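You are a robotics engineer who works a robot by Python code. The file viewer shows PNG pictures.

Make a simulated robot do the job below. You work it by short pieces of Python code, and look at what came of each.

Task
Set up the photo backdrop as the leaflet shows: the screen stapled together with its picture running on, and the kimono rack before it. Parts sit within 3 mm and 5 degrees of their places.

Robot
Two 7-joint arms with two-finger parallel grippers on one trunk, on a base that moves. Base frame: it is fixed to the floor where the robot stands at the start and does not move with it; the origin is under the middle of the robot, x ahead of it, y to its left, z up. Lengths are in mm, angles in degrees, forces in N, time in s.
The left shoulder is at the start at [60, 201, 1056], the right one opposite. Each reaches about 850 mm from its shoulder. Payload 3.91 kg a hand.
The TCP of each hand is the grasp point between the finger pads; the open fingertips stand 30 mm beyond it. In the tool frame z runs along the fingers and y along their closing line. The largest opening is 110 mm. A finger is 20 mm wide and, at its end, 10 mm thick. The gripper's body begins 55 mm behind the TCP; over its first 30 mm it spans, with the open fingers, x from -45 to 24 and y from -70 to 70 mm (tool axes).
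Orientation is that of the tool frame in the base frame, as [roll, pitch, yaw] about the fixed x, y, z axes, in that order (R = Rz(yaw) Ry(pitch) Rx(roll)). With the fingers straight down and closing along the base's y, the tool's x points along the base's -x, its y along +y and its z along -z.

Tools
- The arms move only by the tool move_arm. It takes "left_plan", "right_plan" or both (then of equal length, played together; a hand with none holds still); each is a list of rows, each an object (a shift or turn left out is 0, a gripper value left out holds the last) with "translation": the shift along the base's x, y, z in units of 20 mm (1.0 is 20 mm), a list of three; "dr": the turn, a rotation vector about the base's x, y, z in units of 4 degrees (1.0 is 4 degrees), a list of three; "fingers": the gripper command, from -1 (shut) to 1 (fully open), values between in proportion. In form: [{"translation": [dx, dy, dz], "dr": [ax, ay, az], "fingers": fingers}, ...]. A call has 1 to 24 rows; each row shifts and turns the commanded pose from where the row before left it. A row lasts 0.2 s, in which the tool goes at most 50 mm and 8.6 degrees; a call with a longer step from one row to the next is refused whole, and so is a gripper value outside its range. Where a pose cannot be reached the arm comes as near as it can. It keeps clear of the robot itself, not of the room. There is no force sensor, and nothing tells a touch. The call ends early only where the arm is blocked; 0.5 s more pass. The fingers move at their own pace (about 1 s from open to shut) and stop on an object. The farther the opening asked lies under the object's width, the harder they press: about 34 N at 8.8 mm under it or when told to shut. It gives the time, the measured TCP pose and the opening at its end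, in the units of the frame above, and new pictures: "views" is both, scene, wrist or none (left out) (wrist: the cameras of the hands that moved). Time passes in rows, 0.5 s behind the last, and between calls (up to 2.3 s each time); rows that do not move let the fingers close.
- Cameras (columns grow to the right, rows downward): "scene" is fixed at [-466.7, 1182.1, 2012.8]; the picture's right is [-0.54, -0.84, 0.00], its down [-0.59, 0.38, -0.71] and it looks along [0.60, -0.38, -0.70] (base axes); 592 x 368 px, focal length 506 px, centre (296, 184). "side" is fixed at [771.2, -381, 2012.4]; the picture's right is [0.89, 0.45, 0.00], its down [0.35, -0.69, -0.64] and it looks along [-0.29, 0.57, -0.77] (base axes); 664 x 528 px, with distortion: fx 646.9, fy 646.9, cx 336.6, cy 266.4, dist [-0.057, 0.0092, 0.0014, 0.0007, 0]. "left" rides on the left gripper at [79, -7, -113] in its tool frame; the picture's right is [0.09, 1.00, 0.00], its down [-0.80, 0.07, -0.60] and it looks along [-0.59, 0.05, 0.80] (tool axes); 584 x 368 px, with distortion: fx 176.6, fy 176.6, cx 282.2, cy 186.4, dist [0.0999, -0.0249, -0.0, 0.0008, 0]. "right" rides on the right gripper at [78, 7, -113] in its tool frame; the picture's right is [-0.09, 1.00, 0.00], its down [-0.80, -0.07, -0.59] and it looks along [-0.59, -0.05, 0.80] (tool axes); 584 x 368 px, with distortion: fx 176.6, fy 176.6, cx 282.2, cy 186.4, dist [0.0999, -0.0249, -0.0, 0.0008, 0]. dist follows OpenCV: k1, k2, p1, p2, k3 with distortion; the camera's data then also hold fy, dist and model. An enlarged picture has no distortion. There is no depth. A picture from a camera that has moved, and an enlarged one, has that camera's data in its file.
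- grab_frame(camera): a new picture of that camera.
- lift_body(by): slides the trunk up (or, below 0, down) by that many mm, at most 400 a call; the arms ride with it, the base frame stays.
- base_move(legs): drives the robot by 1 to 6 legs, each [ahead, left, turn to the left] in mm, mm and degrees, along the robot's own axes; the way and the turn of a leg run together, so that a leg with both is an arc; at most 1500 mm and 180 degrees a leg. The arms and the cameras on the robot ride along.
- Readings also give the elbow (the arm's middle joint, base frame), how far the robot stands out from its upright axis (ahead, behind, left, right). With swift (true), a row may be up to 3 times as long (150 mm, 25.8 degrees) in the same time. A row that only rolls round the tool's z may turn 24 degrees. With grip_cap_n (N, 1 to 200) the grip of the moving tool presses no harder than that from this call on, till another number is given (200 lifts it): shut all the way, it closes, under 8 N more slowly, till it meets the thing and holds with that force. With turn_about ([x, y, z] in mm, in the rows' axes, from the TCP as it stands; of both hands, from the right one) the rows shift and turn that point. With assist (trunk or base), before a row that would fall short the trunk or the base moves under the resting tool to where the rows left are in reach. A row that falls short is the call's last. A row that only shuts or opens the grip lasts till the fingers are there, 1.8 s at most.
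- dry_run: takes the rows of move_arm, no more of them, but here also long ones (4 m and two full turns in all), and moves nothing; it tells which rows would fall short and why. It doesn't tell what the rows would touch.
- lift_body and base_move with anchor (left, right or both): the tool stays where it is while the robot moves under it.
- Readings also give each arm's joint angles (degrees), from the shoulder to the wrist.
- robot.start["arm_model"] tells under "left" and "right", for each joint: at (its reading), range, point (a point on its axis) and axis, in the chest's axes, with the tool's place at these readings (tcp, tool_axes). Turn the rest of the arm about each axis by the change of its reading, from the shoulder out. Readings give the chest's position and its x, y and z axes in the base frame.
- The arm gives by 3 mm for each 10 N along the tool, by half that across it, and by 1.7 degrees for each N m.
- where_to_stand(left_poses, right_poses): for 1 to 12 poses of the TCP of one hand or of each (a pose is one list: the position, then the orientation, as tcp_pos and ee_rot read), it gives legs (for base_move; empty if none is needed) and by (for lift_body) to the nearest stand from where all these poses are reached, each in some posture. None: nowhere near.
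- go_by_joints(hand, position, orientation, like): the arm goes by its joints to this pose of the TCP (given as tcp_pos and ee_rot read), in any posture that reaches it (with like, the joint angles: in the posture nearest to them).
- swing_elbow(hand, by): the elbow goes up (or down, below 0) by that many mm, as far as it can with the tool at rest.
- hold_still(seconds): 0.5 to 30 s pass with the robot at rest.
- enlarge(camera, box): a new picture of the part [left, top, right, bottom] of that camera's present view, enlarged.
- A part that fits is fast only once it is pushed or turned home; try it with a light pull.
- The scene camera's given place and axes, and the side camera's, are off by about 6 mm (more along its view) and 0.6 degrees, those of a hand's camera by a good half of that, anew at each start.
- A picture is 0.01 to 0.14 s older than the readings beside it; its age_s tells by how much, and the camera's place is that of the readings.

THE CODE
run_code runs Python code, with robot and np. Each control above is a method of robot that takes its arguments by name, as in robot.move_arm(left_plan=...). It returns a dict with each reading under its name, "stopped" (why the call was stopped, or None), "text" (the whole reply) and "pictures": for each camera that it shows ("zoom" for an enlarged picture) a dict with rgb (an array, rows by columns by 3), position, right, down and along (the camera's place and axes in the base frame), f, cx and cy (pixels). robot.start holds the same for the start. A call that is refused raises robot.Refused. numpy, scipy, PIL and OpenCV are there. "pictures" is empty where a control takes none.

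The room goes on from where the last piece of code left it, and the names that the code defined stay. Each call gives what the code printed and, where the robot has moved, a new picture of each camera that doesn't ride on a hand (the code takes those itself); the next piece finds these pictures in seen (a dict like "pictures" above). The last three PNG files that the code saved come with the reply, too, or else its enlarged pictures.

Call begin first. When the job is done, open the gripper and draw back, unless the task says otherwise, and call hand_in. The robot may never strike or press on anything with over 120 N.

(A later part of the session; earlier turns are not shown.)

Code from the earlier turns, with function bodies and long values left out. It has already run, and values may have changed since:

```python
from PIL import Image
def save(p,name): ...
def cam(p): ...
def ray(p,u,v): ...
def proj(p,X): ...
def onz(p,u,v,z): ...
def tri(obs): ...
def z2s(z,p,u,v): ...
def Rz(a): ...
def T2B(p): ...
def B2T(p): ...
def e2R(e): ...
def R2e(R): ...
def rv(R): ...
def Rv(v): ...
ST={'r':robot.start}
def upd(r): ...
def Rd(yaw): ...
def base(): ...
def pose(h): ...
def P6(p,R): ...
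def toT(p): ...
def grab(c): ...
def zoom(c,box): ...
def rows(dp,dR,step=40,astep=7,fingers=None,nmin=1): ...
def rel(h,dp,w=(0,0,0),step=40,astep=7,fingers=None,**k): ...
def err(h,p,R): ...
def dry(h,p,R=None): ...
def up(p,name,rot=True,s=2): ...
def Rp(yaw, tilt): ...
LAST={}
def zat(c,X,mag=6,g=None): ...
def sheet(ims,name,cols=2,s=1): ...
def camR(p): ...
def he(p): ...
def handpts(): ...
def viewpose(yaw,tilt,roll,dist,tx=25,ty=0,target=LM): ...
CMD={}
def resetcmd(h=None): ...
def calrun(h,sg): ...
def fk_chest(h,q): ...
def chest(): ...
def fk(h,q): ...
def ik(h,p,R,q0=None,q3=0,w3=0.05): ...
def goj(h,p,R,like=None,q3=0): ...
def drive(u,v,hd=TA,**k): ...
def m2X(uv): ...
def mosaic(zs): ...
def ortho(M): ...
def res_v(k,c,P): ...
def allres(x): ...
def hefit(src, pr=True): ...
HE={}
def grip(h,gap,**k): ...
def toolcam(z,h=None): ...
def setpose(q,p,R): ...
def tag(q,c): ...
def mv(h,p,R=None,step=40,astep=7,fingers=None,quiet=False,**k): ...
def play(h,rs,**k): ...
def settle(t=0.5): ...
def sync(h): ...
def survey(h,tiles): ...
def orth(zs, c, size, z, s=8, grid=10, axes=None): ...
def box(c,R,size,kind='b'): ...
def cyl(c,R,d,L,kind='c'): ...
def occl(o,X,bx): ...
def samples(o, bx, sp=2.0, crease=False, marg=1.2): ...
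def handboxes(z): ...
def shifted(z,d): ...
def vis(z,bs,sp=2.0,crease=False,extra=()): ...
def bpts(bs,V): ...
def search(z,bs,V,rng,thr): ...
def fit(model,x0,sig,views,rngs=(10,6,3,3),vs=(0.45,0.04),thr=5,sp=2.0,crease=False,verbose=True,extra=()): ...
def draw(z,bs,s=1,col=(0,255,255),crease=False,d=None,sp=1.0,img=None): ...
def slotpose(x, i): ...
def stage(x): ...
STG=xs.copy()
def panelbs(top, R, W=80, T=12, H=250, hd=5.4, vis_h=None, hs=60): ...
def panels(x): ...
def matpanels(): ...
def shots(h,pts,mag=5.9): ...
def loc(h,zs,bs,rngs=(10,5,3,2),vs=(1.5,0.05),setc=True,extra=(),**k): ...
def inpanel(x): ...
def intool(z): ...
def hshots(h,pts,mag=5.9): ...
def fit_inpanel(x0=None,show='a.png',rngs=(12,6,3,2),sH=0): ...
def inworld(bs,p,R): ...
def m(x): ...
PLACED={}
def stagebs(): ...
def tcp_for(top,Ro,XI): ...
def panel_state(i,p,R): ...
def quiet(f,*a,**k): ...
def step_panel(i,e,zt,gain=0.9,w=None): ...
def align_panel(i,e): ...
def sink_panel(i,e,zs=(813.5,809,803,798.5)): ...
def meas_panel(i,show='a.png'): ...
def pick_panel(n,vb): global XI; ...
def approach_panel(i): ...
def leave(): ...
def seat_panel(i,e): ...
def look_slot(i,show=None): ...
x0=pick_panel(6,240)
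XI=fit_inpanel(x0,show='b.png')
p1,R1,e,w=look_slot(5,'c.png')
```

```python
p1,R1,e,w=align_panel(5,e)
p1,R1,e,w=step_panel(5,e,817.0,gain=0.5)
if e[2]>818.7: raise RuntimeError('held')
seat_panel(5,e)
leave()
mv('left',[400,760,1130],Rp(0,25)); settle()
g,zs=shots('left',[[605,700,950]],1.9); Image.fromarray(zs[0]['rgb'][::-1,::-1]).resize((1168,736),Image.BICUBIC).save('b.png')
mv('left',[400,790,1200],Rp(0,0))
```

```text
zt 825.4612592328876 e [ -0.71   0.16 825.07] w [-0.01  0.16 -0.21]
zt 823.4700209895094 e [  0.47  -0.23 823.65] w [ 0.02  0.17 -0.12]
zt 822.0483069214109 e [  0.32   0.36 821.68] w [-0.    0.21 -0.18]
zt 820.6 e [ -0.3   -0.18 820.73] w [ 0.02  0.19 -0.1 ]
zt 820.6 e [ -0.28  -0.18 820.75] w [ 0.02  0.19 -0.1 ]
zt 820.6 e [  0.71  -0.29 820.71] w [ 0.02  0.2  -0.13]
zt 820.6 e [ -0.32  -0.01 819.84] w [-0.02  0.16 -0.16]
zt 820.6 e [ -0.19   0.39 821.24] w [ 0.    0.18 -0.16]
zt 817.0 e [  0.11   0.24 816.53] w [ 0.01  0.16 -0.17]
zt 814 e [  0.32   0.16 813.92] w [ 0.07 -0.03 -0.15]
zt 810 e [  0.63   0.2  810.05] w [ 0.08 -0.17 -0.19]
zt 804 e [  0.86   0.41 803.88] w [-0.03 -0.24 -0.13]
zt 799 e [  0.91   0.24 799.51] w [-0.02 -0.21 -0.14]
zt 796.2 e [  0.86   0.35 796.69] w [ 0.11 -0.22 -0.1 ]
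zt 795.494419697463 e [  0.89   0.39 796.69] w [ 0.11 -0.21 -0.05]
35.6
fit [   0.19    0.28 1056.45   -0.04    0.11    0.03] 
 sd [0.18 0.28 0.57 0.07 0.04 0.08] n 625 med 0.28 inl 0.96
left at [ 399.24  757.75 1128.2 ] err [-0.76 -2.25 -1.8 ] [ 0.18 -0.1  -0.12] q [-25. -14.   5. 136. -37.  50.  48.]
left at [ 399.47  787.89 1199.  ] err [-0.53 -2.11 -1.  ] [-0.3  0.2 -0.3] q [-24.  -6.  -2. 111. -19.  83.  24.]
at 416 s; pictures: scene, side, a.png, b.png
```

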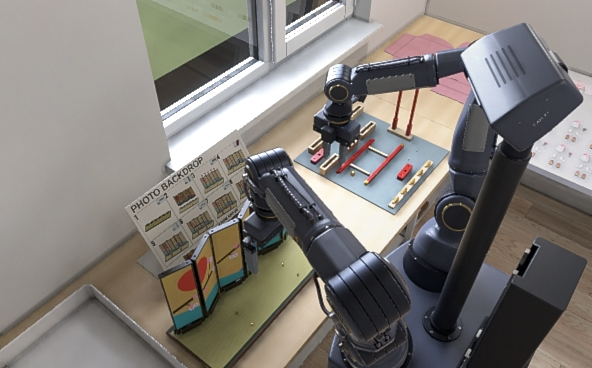

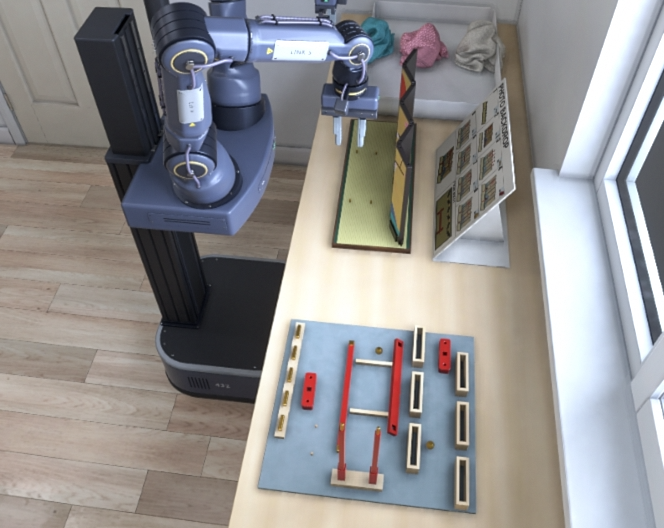

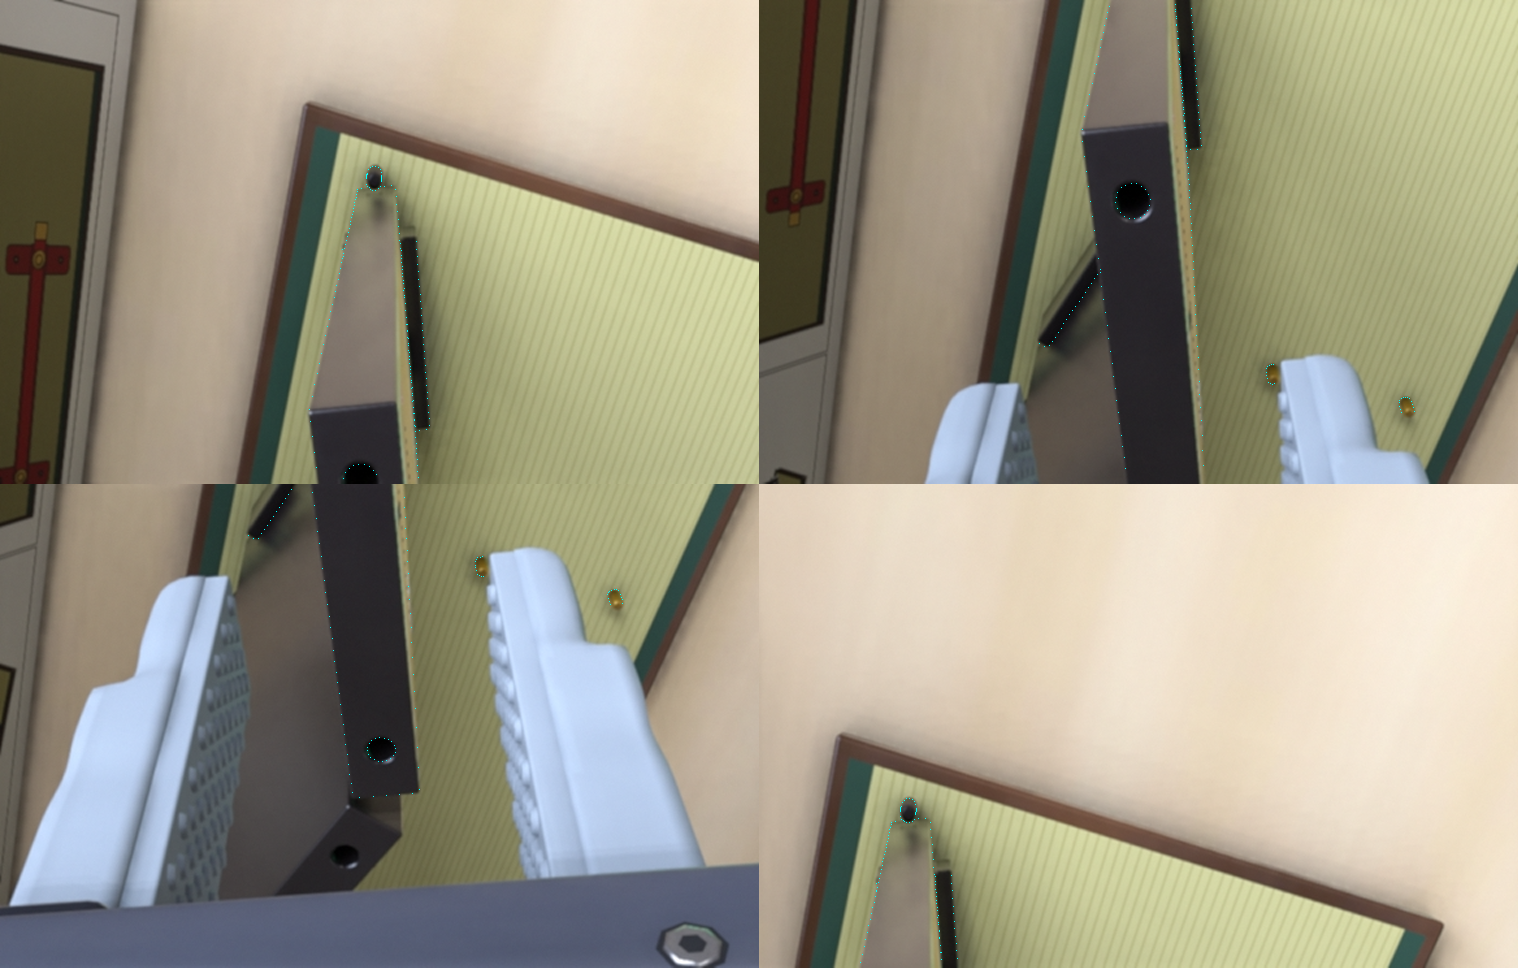

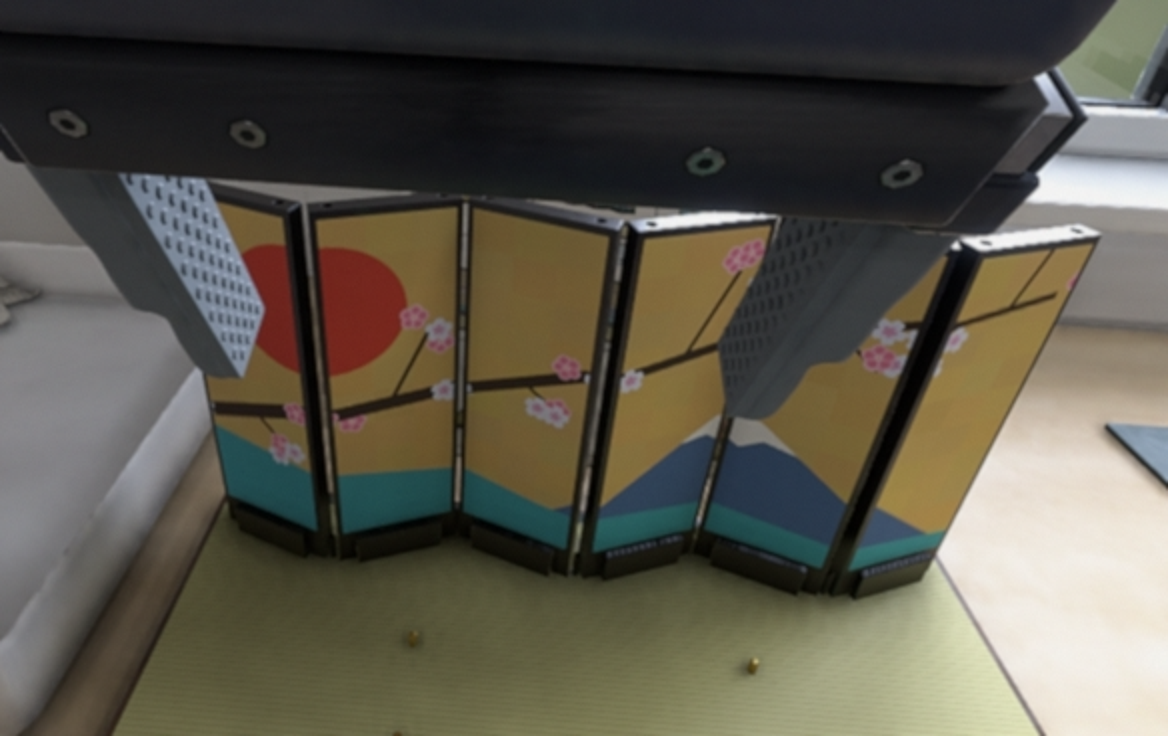

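```python
drive(10,260); sync('right'); sync('left')
MV=[]
TL3=[[x0,y0,x0+110,y0+69] for y0 in (20,85,145) for x0 in (170,275)]
for p,yaw in (([440,130,900],0),([440,40,900],0),([520,-20,900],0),([520,130,900],0),([414,110,900],90),([414,20,900],90)):
    mv('right',[p[0],p[1],CMD['right'][0][2]] ,Rp(yaw,0),quiet=True); mv('right',p,Rp(yaw,0),quiet=True); MV.append(survey('right',TL3))
sheet([orth(MV[i][1],[430,60],[100,300],808,4.8,10) for i in (0,1,4)],'a.png',1)
sheet(MV[0][1][2:]+MV[4][1][2:4],'b.png',2,1.3)
```

```text
base (array([ 16.3 , 260.86]), 20.1)
at 437 s; pictures: scene, side, a.png, b.png
```

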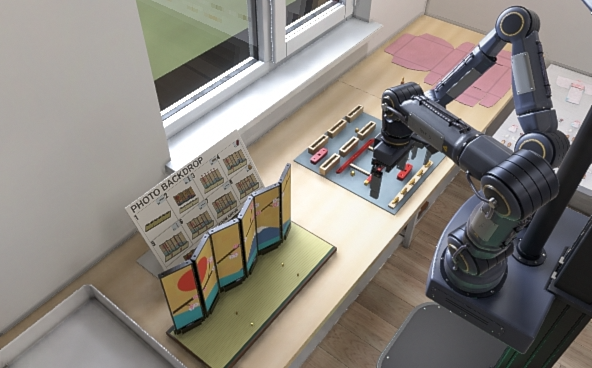

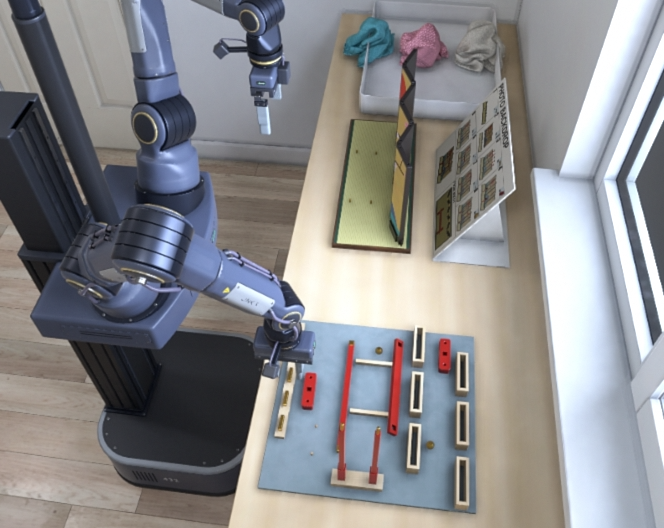

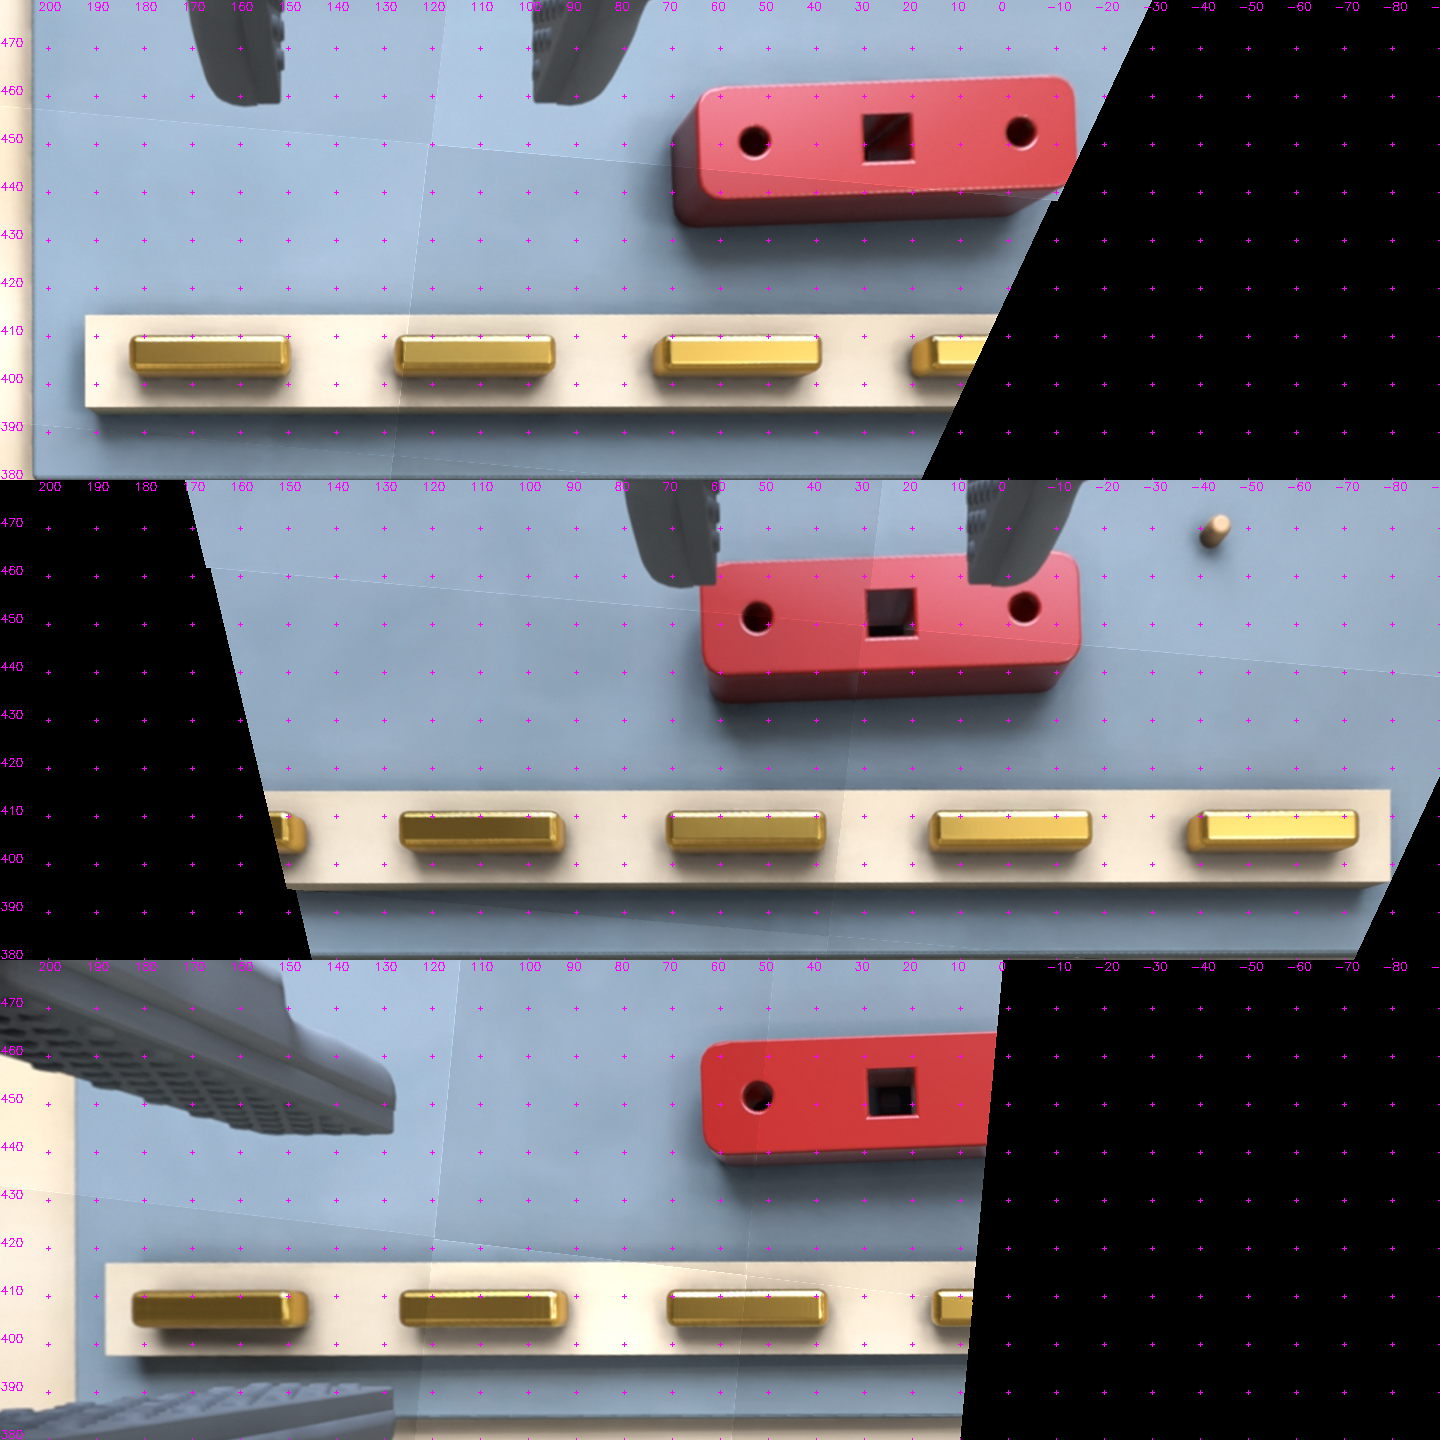

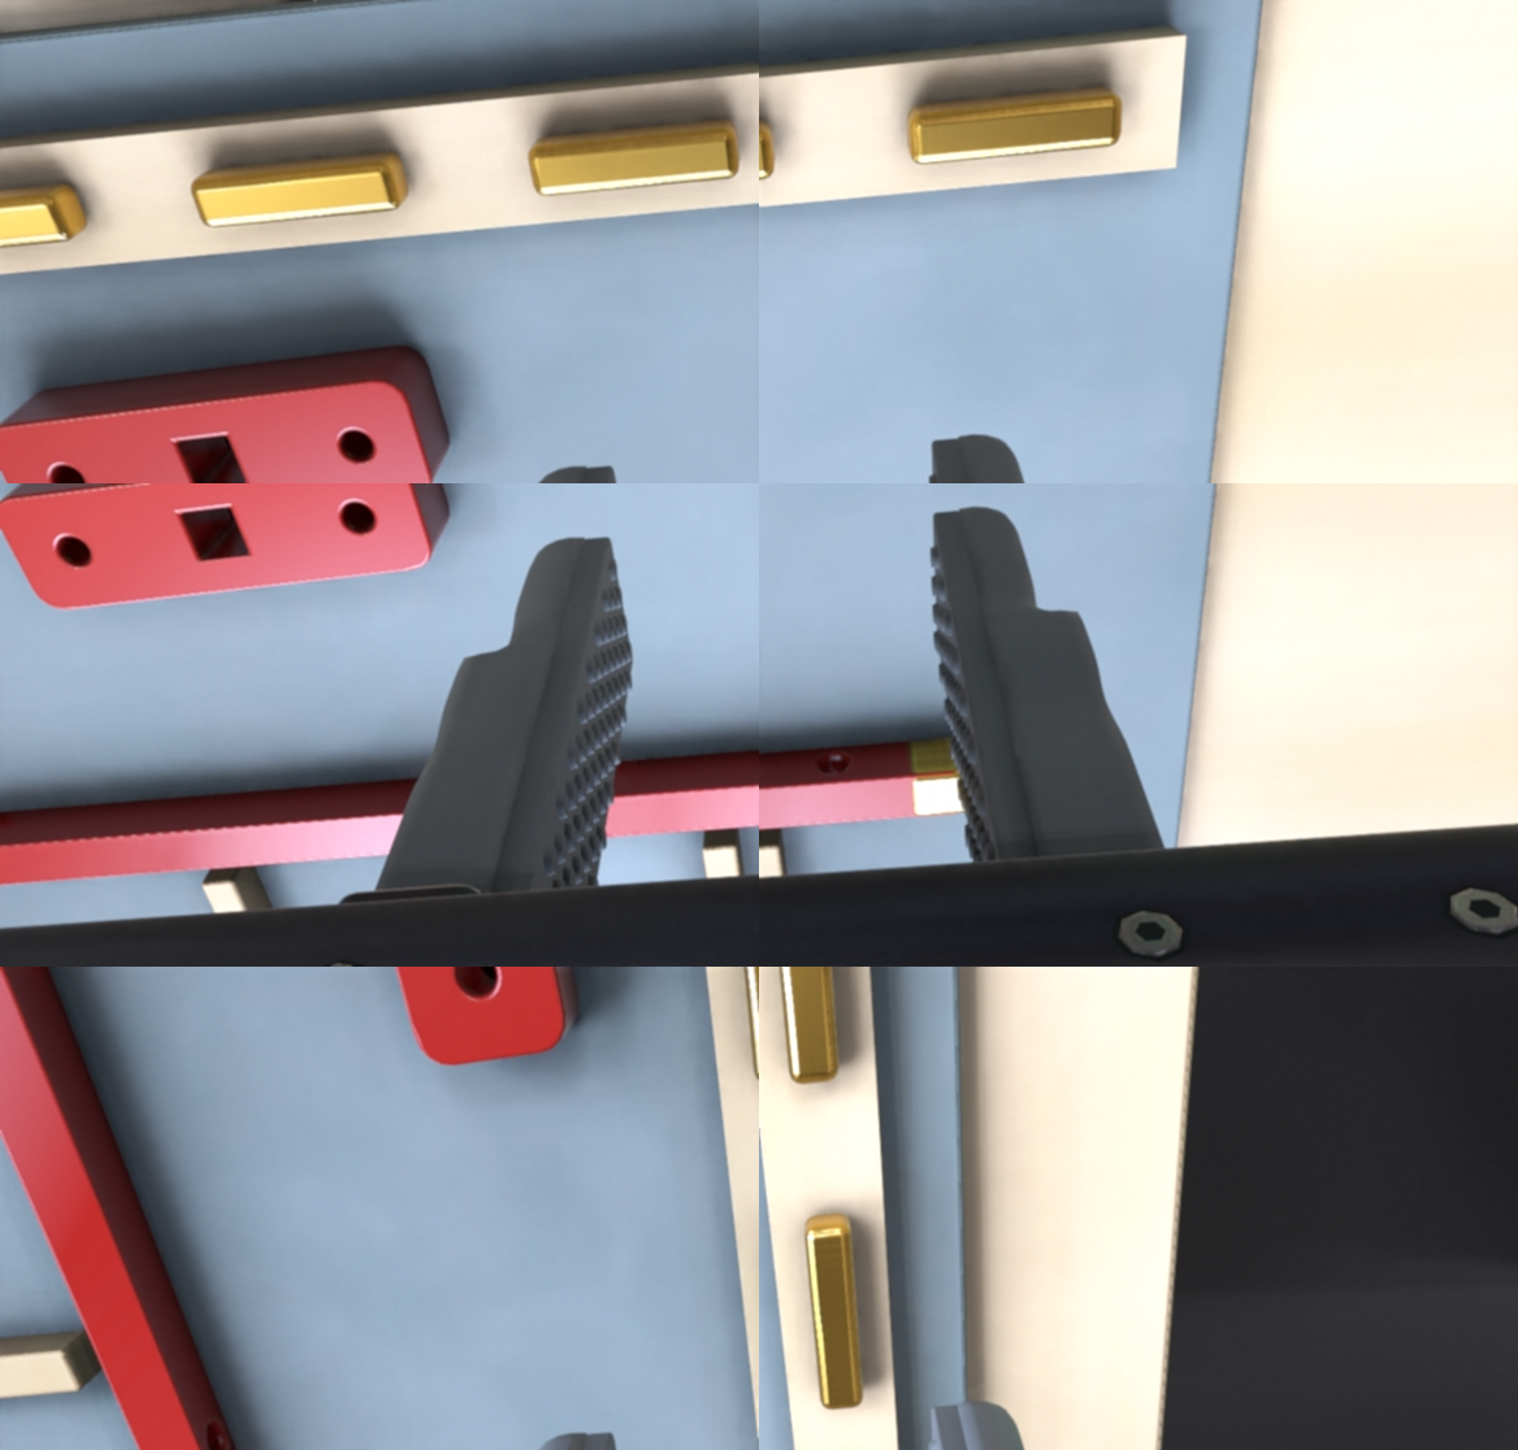

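```python
ONSTRIP=[0,1,2,3,4]
def strip(x):
    # u,v,yaw,ztop_strip,W,L, sp, sL,sW,sH
    R=Rz(x[2]); c=np.r_[x[:2],0]
    bs=[box(c+[0,0,(x[3]+788.3)/2],R,[x[4],x[5],x[3]-788.3],'bt')]
    for i in ONSTRIP: bs.append(box(c+R@[x[10],(2-i)*x[6]+x[11],x[3]+x[9]/2],R,[x[8],x[7],x[9]],'b'))
    return bs
def footbs(c,R,L=78,W=24,H=20,hd=6.2,sq=10.5,hs=56):
    # c: centre of top face; R: y = long axis
    bs=[box(c-R[:,2]*H/2,R,[W,L-10,H],'bs'),box(c-R[:,2]*H/2,R,[W-10,L,H],'be')]
    bs+=[cyl(c+s*hs/2*R[:,1],R,hd,0.01,'h') for s in(-1,1)]+[box(c,R,[sq,sq,0.01],'r')]
    return bs
_samples=samples
def samples(o,bx,sp=2.0,crease=False,marg=1.2):
    l,t=_samples(o,bx,sp,crease,marg)
    if len(l) and bx[3] in('bs','be'):
        m=np.abs(t[:,1 if bx[3]=='bs' else 0])>0.5; l,t=l[m],t[m]
    return l,t
def m(x): return strip(x)+footbs(np.array(x[12:15]),Rz(x[15]),x[16],x[17],x[14]-788.3,x[18],x[19],x[20])
x0=[407.3,55,0,798.5,20,284,56,33,7.6,7.5,0,0, 452.3,24.2,807,2,79,24,6.3,10.5,56]
xm,dm,sd=fit(m,x0,[2,2,1,2,1,3,0.5,1,1,2,0.5,0.5, 2,2,2,1,1,1,0.5,0.5,0.5],[MV[i][1] for i in(0,1,2,3,4,5)],rngs=(10,6,3,2),sp=3); print(dm)
sheet([draw(MV[k][1][j],m(xm),1.3,d=dm[k],sp=2) for k,j in ((0,2),(1,2),(4,3),(5,3))],'a.png')
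```

```text
fit [407.68  55.08   0.09 798.97  20.1  279.84  56.09  33.08   6.88   7.51  -0.05  -0.17 452.93  24.45 806.6    2.03  79.51  23.19   6.18   9.94  55.98] 
 sd [0.2  0.24 0.03 0.35 0.09 0.48 0.09 0.13 0.06 0.32 0.05 0.14 0.2  0.2  0.23 0.07 0.21 0.09 0.07 0.08 0.12] n 1400 med 0.36 inl 0.90
[[ 0.49  0.23  0.35 -0.   -0.02  0.02]
 [-0.16  0.12  0.06  0.    0.   -0.01]
 [ 0.49 -0.82  0.07 -0.02 -0.01 -0.  ]
 [-0.33 -0.48  0.1  -0.02  0.01 -0.  ]
 [ 0.05  0.13 -0.06  0.   -0.   -0.01]
 [-0.59  0.81 -0.11  0.02  0.01  0.01]]
at 437 s; pictures: a.png
```

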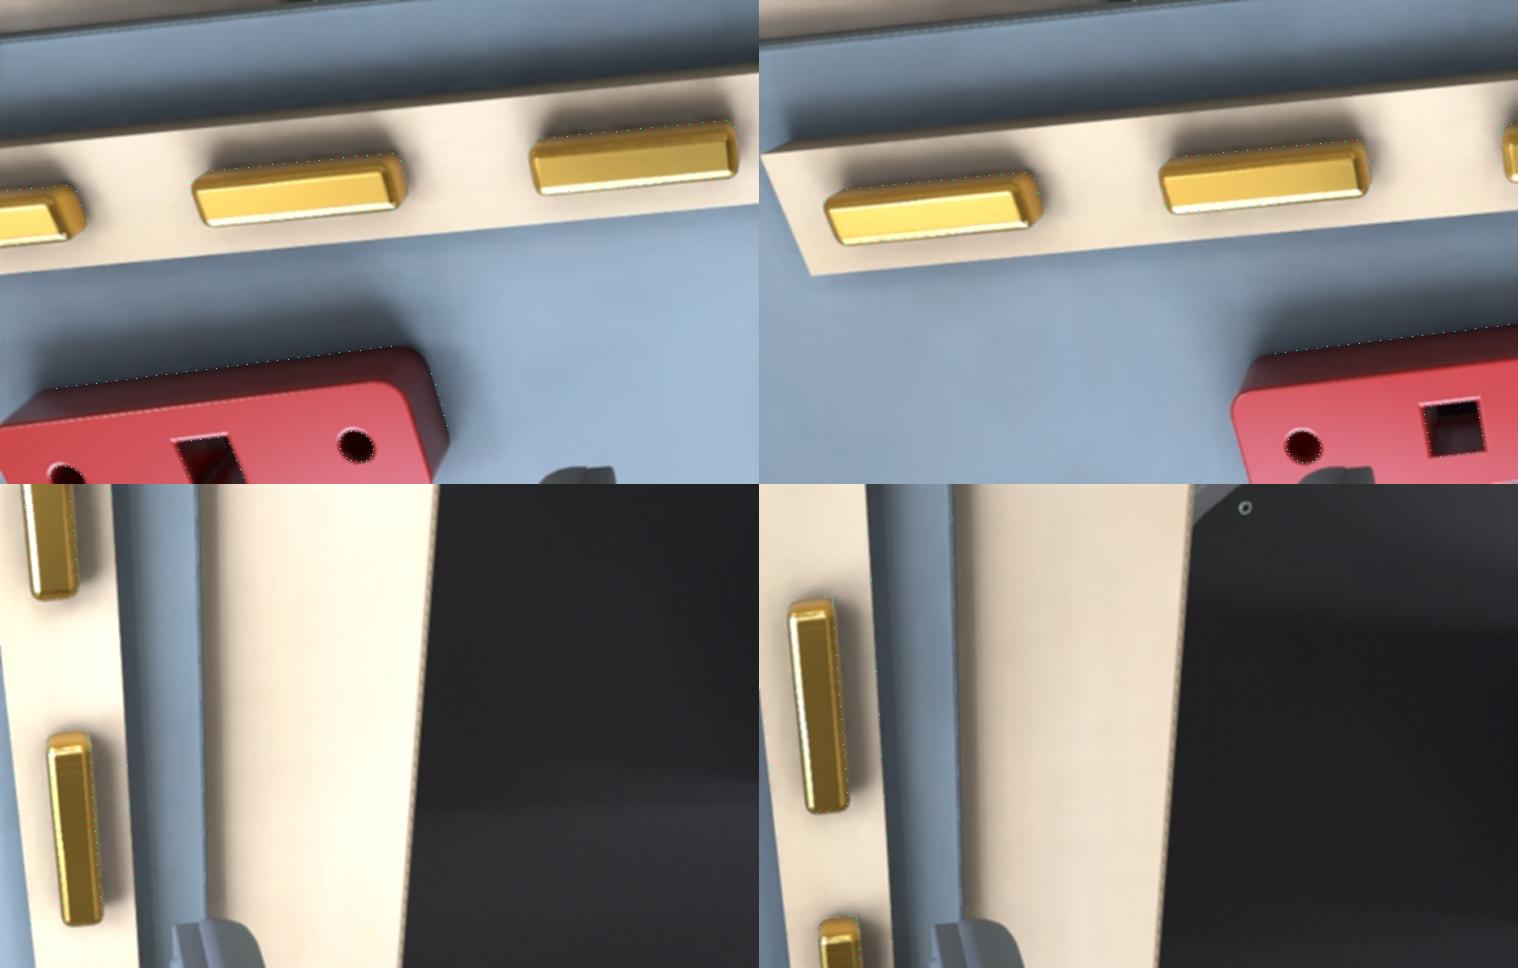

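```python
XM=xm.copy(); FOOT_A=(np.array([452.93,24.45,806.6]),2.03)
def staple_pos(i): return np.r_[XM[:2],0]+Rz(XM[2])@[XM[10],(2-i)*XM[6]+XM[11],XM[3]]
def servo(h,look,target,Rt,zs_,rot_first=True,step=6):
    # descend through heights zs_, correcting sideways from pictures
    p,R=look()
    for k,z in enumerate(zs_):
        w=0.55*rv(Rt@R.T) if (k==0 and rot_first) else np.zeros(3)
        d=np.r_[(target[:2]-p[:2])*(1 if k==0 else 0.85),z-p[2]]
        rel(h,d,w=w,step=step); p,R=look(); print('  e',p-np.r_[target[:2],z],rv(R@Rt.T))
    CMD[h]=[p.copy(),R.copy()]; return p,R
def pick_staple(i):
    c=staple_pos(i); Rt=Rp(90+XM[2],0)
    mv('right',[c[0],c[1],max(900,CMD['right'][0][2])],Rt,quiet=True); grip('right',22); mv('right',[c[0],c[1],858],Rt,step=25,quiet=True)
    def look():
        settle(); g,zs=shots('right',[c+[0,-5,4],c+[10,-60,4]],5.5); LAST['zs']=zs
        return quiet(loc,'right',zs,strip(XM)+footbs(FOOT_A[0],Rz(FOOT_A[1]),79.5,23.2,18.3,6.2,9.95),rngs=(14,7,3,2),vs=(1.2,0.04),setc=False)
    p,R=servo('right',look,c,Rt,(845,836,831.5,830.6))
    if np.abs(p-np.r_[c[:2],830.6]).max()>1.1: raise RuntimeError('off')
    sheet([draw(z,strip(XM),1.3,sp=2) for z in LAST['zs']],'a.png')
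    grip('right',0); settle(); print('gap',ST['r']['right_finger_gap'])
    ONSTRIP.remove(i); rel('right',[0,0,15],step=4); rel('right',[0,0,45],step=20); settle()
    return Rt.T@(c+[0,0,3.9]-p)
s0=pick_staple(0); print(s0)
g,zs=hshots('right',[[0,0,27]]); up(zs[0],'b.png')
```

```text
e [-0.21  0.88 -0.1 ] [-0.09  0.03 -0.17]
  e [-0.13  0.48 -0.17] [-0.1   0.06 -0.16]
  e [-0.13  0.09 -0.09] [-0.05  0.01 -0.17]
  e [ 0.77  0.1  -0.28] [-0.07  0.04 -0.19]
gap 6.8
[ 0.1   0.77 27.44]
at 449 s; pictures: scene, side, a.png, b.png
```

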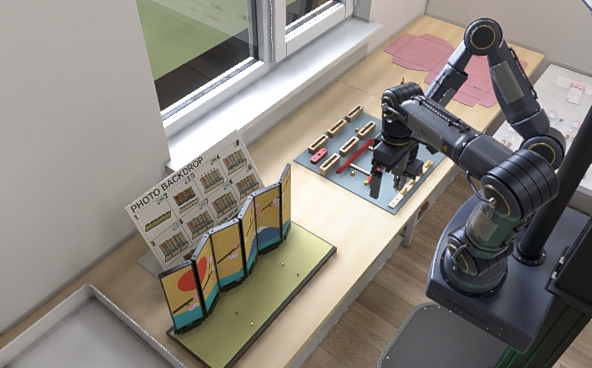

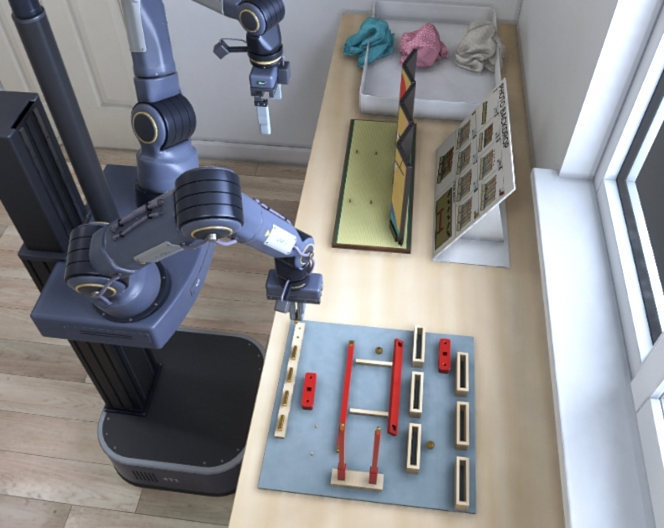

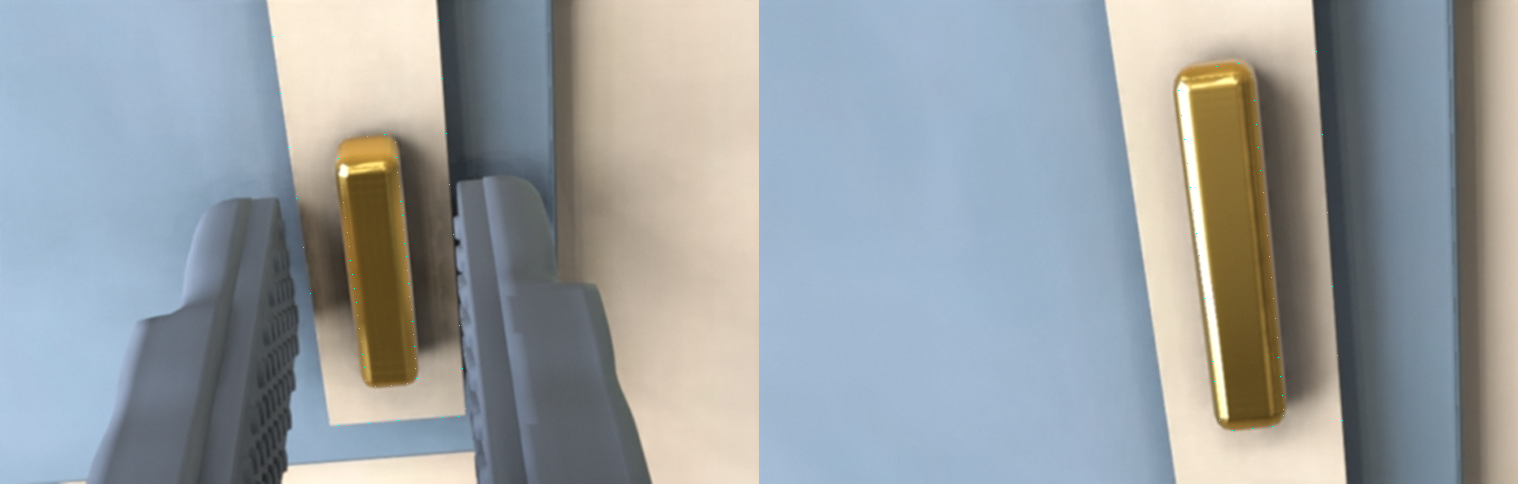

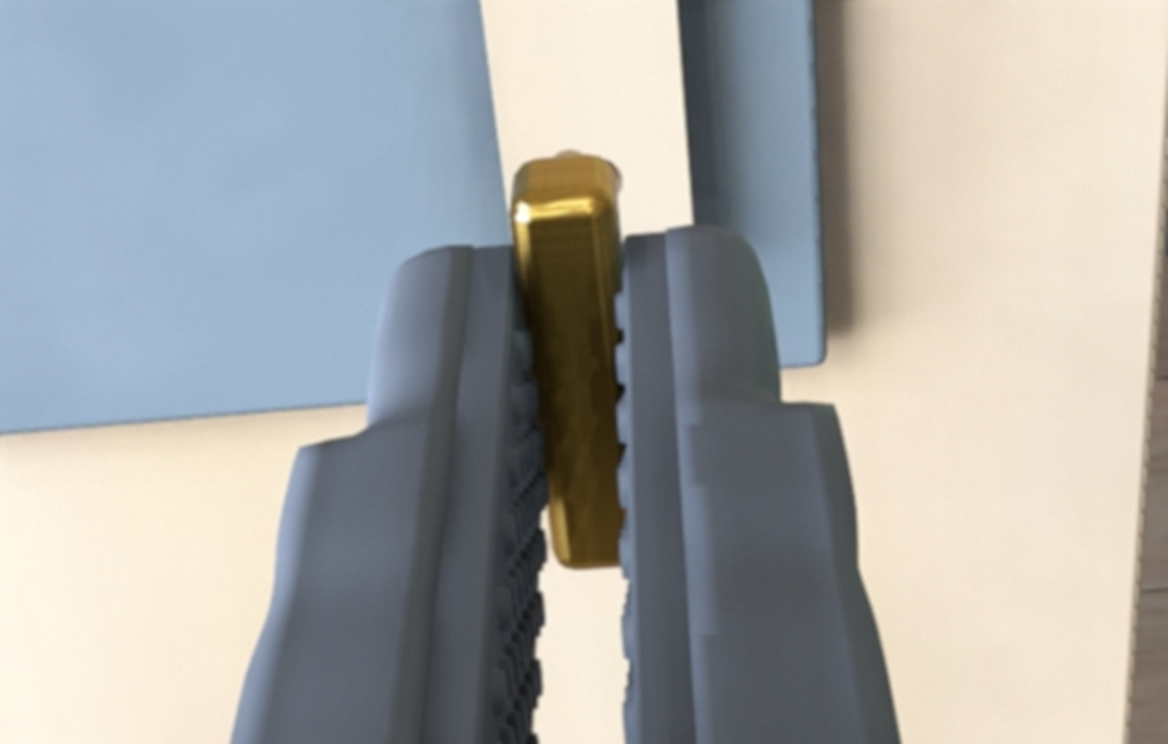

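```python
mv('right',[470,110,1130],Rp(90,0),quiet=True)
def obs_pose(h,target,az,el,dist,off=22,roll=0):
    # camera looks at target along azimuth az, elevation el (down>0); target appears off deg from the tool axis
    dvec=Rz(az)@np.array([np.cos(np.radians(el)),0,-np.sin(np.radians(el))])
    R=Rp(az,90-el-off); R=Rv(dvec*roll)@R
    return np.asarray(target,float)-dvec*dist-R@HE[h]['p'],R
def iks(h,p,R):
    out=[]
    for q0 in ([0,20,0,110,0,-50,0],[0,20,0,110,90,50,-90],[0,20,0,110,-90,50,90],[0,20,0,110,90,-50,-90],[0,20,0,110,-90,-50,90],[0,20,0,90,-20,75,0]):
        q,e=ik(h,p,R,q0)
        if e<0.5 and not any(np.abs(q-o).max()<3 for o in out): out.append(q)
    return out
b=base()[0]; print(b)
T=np.array([b[0]+490,b[1]-90,1062])
for az,el,dist in((-45,8,230),(-35,10,230),(-55,10,230),(-30,25,230)):
    p,R=obs_pose('left',T,az,el,dist); print(az,el,p-T,[np.round(q) for q in iks('left',p,R)])
```

```text
[ 16.24 260.98]
-45 8 [-56.85  64.34  40.28] [array([-26.,  24.,   0., 129., -16., -20.,  -9.]), array([ -44.,   25.,  -21.,  129.,  148.,   24., -169.]), array([   5.,   28.,   36.,  129., -161.,   21.,  127.])]
-35 10 [-65.96  52.66  43.25] [array([-35.,  24.,  -0., 130.,  26., -24., -37.]), array([ -35.,   24.,    0.,  130., -154.,   24.,  143.])]
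-55 10 [-43.97  72.04  43.25] [array([-19.,  23.,   0., 123., -69., -18.,  33.]), array([ -19.,   23.,    0.,  123.,  111.,   18., -148.])]
-30 25 [-58.12  39.67  63.58] [array([ -41.,   23.,    0.,  117.,  113.,  -21., -116.]), array([-41.,  23.,   0., 116., -67.,  21.,  64.])]
at 451 s; pictures: scene, side
```

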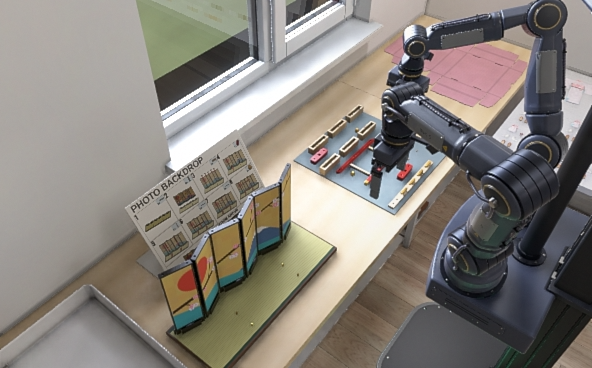

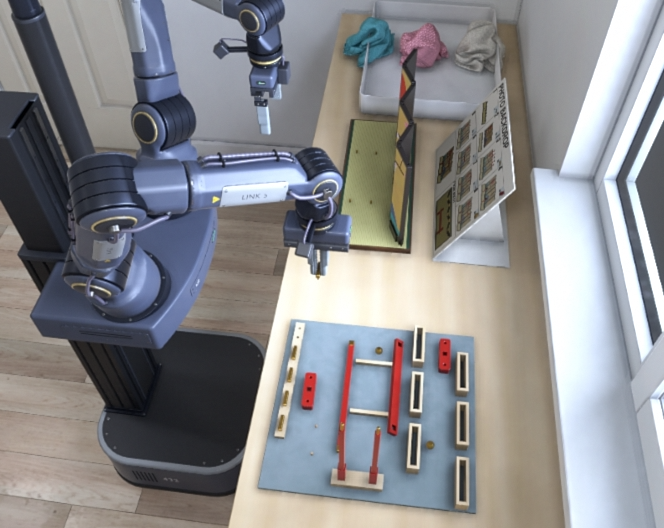

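```python
mv('right',[440,215,900],Rp(90,0),quiet=True); settle()
g,zs=shots('right',[staple_pos(0)],5.9); ZH=zs[0]
quiet(loc,'right',zs,strip(XM),setc=False)
def m(x): return [cyl(np.r_[x[0],x[1]+s*x[2]/2,XM[3]],np.eye(3),x[3],0.01,'h') for s in(-1,1)]
c=staple_pos(0); x,d,sd=fit(m,[c[0],c[1],24.4,5],[1,1,1,1],[zs],rngs=(8,4,2),vs=None)
mv('right',[600,250,1120],Rp(90,0),quiet=True); settle()
p=CMD['right'][0]-[0,0,33]
a=zat('scene',p,5.9); b=zat('side',p,5.9)
sheet([draw(ZH,m(x)),a],'a.png',2,1.3)
uv=proj(a,p); print(uv); Image.fromarray(a['rgb']).crop((196,104,396,264)).resize((1000,800),Image.BICUBIC).save('b.png')
```

```text
fit [407.54 166.96  24.46   5.35] 
 sd [0.08 0.08 0.15 0.11] n 40 med 0.09 inl 1.00
right at [ 599.97  249.65 1116.  ] err [-0.03 -0.35 -4.  ] [-0.1  0.2 -0.1] q [-16.  56.  22.  51. -35.  88. -54.]
[296.51 185.68]
at 457 s; pictures: scene, side, a.png, b.png
```

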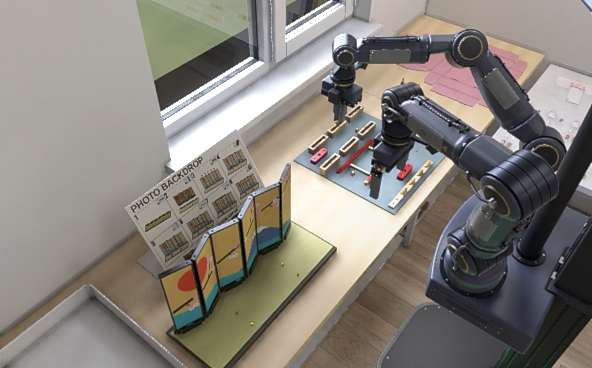

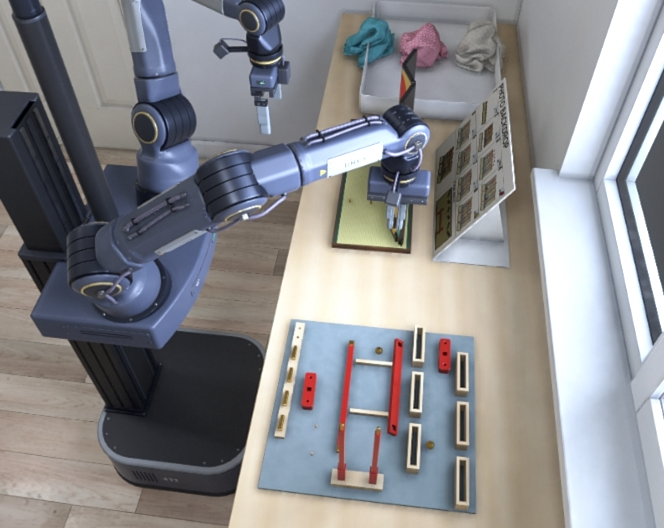

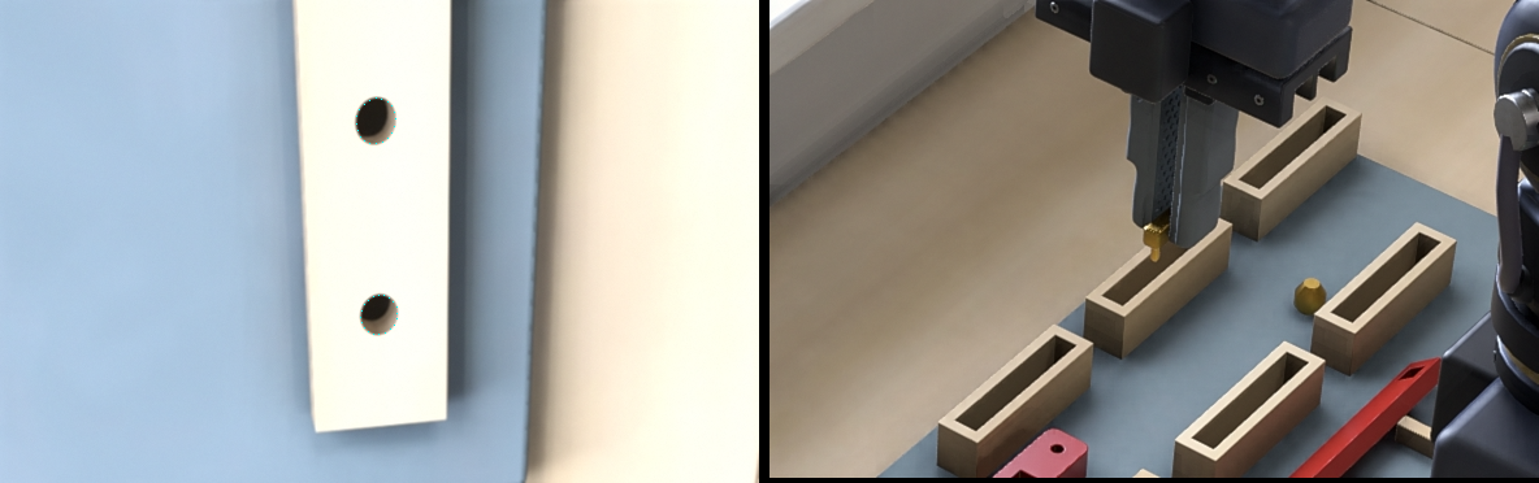

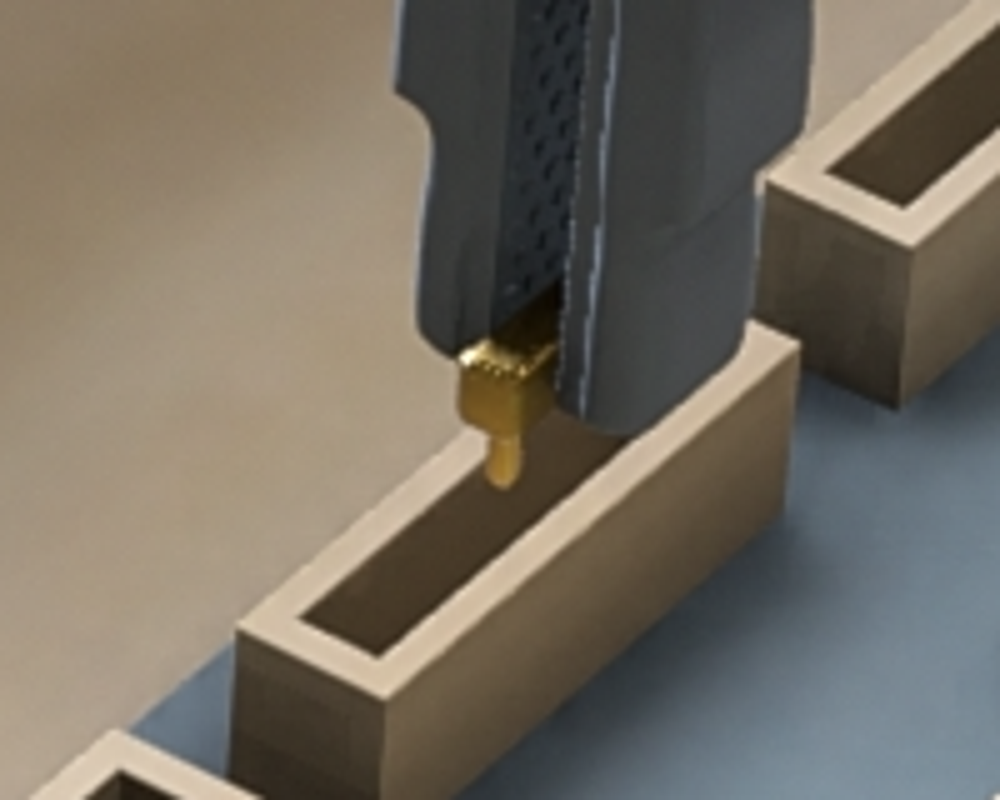

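```python
def instaple(x):
    R=Rp(90,0).T@Rv(x[3:6]); c=np.array(x[:3])
    return [box(c,R,[6.9,33.1,7.5],'b')]+[cyl(c+R@[0,s*12.22,-4-4.6],R,3.9,9.2,'o') for s in(-1,1)]
_hb=handboxes
def handboxes(z):
    if z['cam'] not in('left','right'): return []
    p,R,gp=z['tp'],z['tR'],z['gap']
    return [box(p+R@[0,s*(gp/2+5.7),0],R,[20.6,11.2,61],'o') for s in(-1,1)]+[box(p+R@[0,s*(gp/2+9),-28],R,[21.5,16,74],'o') for s in(-1,1)]+[box(p+R@[-10,0,-95],R,[72,200,84],'o')]
def fit_instaple(s0,show='a.png'):
    g,zs=hshots('right',[[0,0,27]]); t=intool(zs[0])
    x,d,sd=fit(instaple,[s0[0],0,s0[2],0,0,0],[0.5,0.3,0.3,0.5,0.3,0.7],[[t]],rngs=(6,3,2),vs=None,sp=1)
    if show: sheet([draw(t,instaple(x),2,sp=1)],show,1)
    return x
mv('right',[480,150,1170],Rp(90,0),quiet=True); settle()
XS=fit_instaple(s0)
def joint_pos(j):
    (t1,R1),(t2,R2)=PLACED[j],PLACED[j+1]; h1=t1-30*R1[:,1]; h2=t2+30*R2[:,1]
    d=h1-h2; return (h1+h2)/2,np.degrees(np.arctan2(-d[0],d[1])),np.linalg.norm(d[:2])
print([joint_pos(j) for j in range(5)])
def topbs(i):
    b=panelbs(*PLACED[i],79.6,11.7,260,hd=4.8); return b
STAPLED={}
def stbs(): return [box(c,Rz(a),[8,34.5,9],'o') for c,a in STAPLED.values()]
def held_occl(g,bs): return [(b[0],b[1],b[2]+0.7,'o') for b in inworld(bs,g['tp'],g['tR'])]
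def meas_joint(j,show=None):
    c,a,_=joint_pos(j); settle()
    g,zs=shots('right',[c,c+[0,-50,0],c+[0,50,0]],5.9)
    P=[PLACED[j],PLACED[j+1]]
    def m(x):
        bs=[]
        for k in(0,1):
            y=x[1+5*k:6+5*k]; bs+=panelbs(P[k][0]+[y[0],y[1],x[0]],Rv([y[3],y[4],y[2]])@P[k][1],79.6,11.7,260,hd=4.8)
        return bs
    ex_=held_occl(g,instaple(XS))+stbs()+[(*topbs(i)[0][:3],'o') for i in range(6) if i not in(j,j+1)]
    x,d,sd=fit(m,np.zeros(11),[0.3]+[0.6,0.6,0.3,0.1,0.2]*2,[zs],rngs=(12,6,3,2),vs=(1.0,0.04),extra=ex_,verbose=False)
    for k in(0,1):
        y=x[1+5*k:6+5*k]; PLACED[j+k]=(P[k][0]+[y[0],y[1],x[0]],Rv([y[3],y[4],y[2]])@P[k][1])
    print('joint',j,x,d[0][:3],joint_pos(j))
    if show: sheet([draw(z,m(x),1.3,d=d[0],sp=2) for z in zs[:2]],show)
def goto_joint(j):
    c,a,_=joint_pos(j)
    drive(70,min(c[1]+120,960)); sync('right'); sync('left')
    mv('right',[c[0],c[1]+8,1170],Rp(90+a,0),quiet=True)
    meas_joint(j,'b.png')
goto_joint(0)
```

```text
fit [-0.12  0.01 27.39  0.01  0.02 -0.18] 
 sd [0.2  0.08 0.28 0.48 0.3  0.36] n 52 med 0.74 inl 0.63
[(array([ 592.36,  859.78, 1056.3 ]), np.float64(0.8268986389838013), np.float64(24.75388699822178)), (array([ 614.07,  779.37, 1056.48]), np.float64(0.4970149655998752), np.float64(23.989981618721774)), (array([ 594.51,  698.24, 1056.42]), np.float64(0.43647188017027494), np.float64(24.98193139558001)), (array([ 615.89,  617.71, 1056.37]), np.float64(0.014094863481749764), np.float64(23.875096369035955)), (array([ 596.65,  536.9 , 1056.46]), np.float64(0.898943555154627), np.float64(24.204337620357165))]
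base (array([ 69.93, 961.68]), 19.9)
joint 0 [-0.09  0.42 -0.31 -0.38 -0.03  0.04 -0.31  0.13  0.12  0.06 -0.28] [-0.3   0.5   0.99] (array([ 592.29,  859.72, 1056.2 ]), np.float64(-0.5594050343752418), np.float64(24.392299418748827))
at 464 s; pictures: scene, side, a.png, b.png
```

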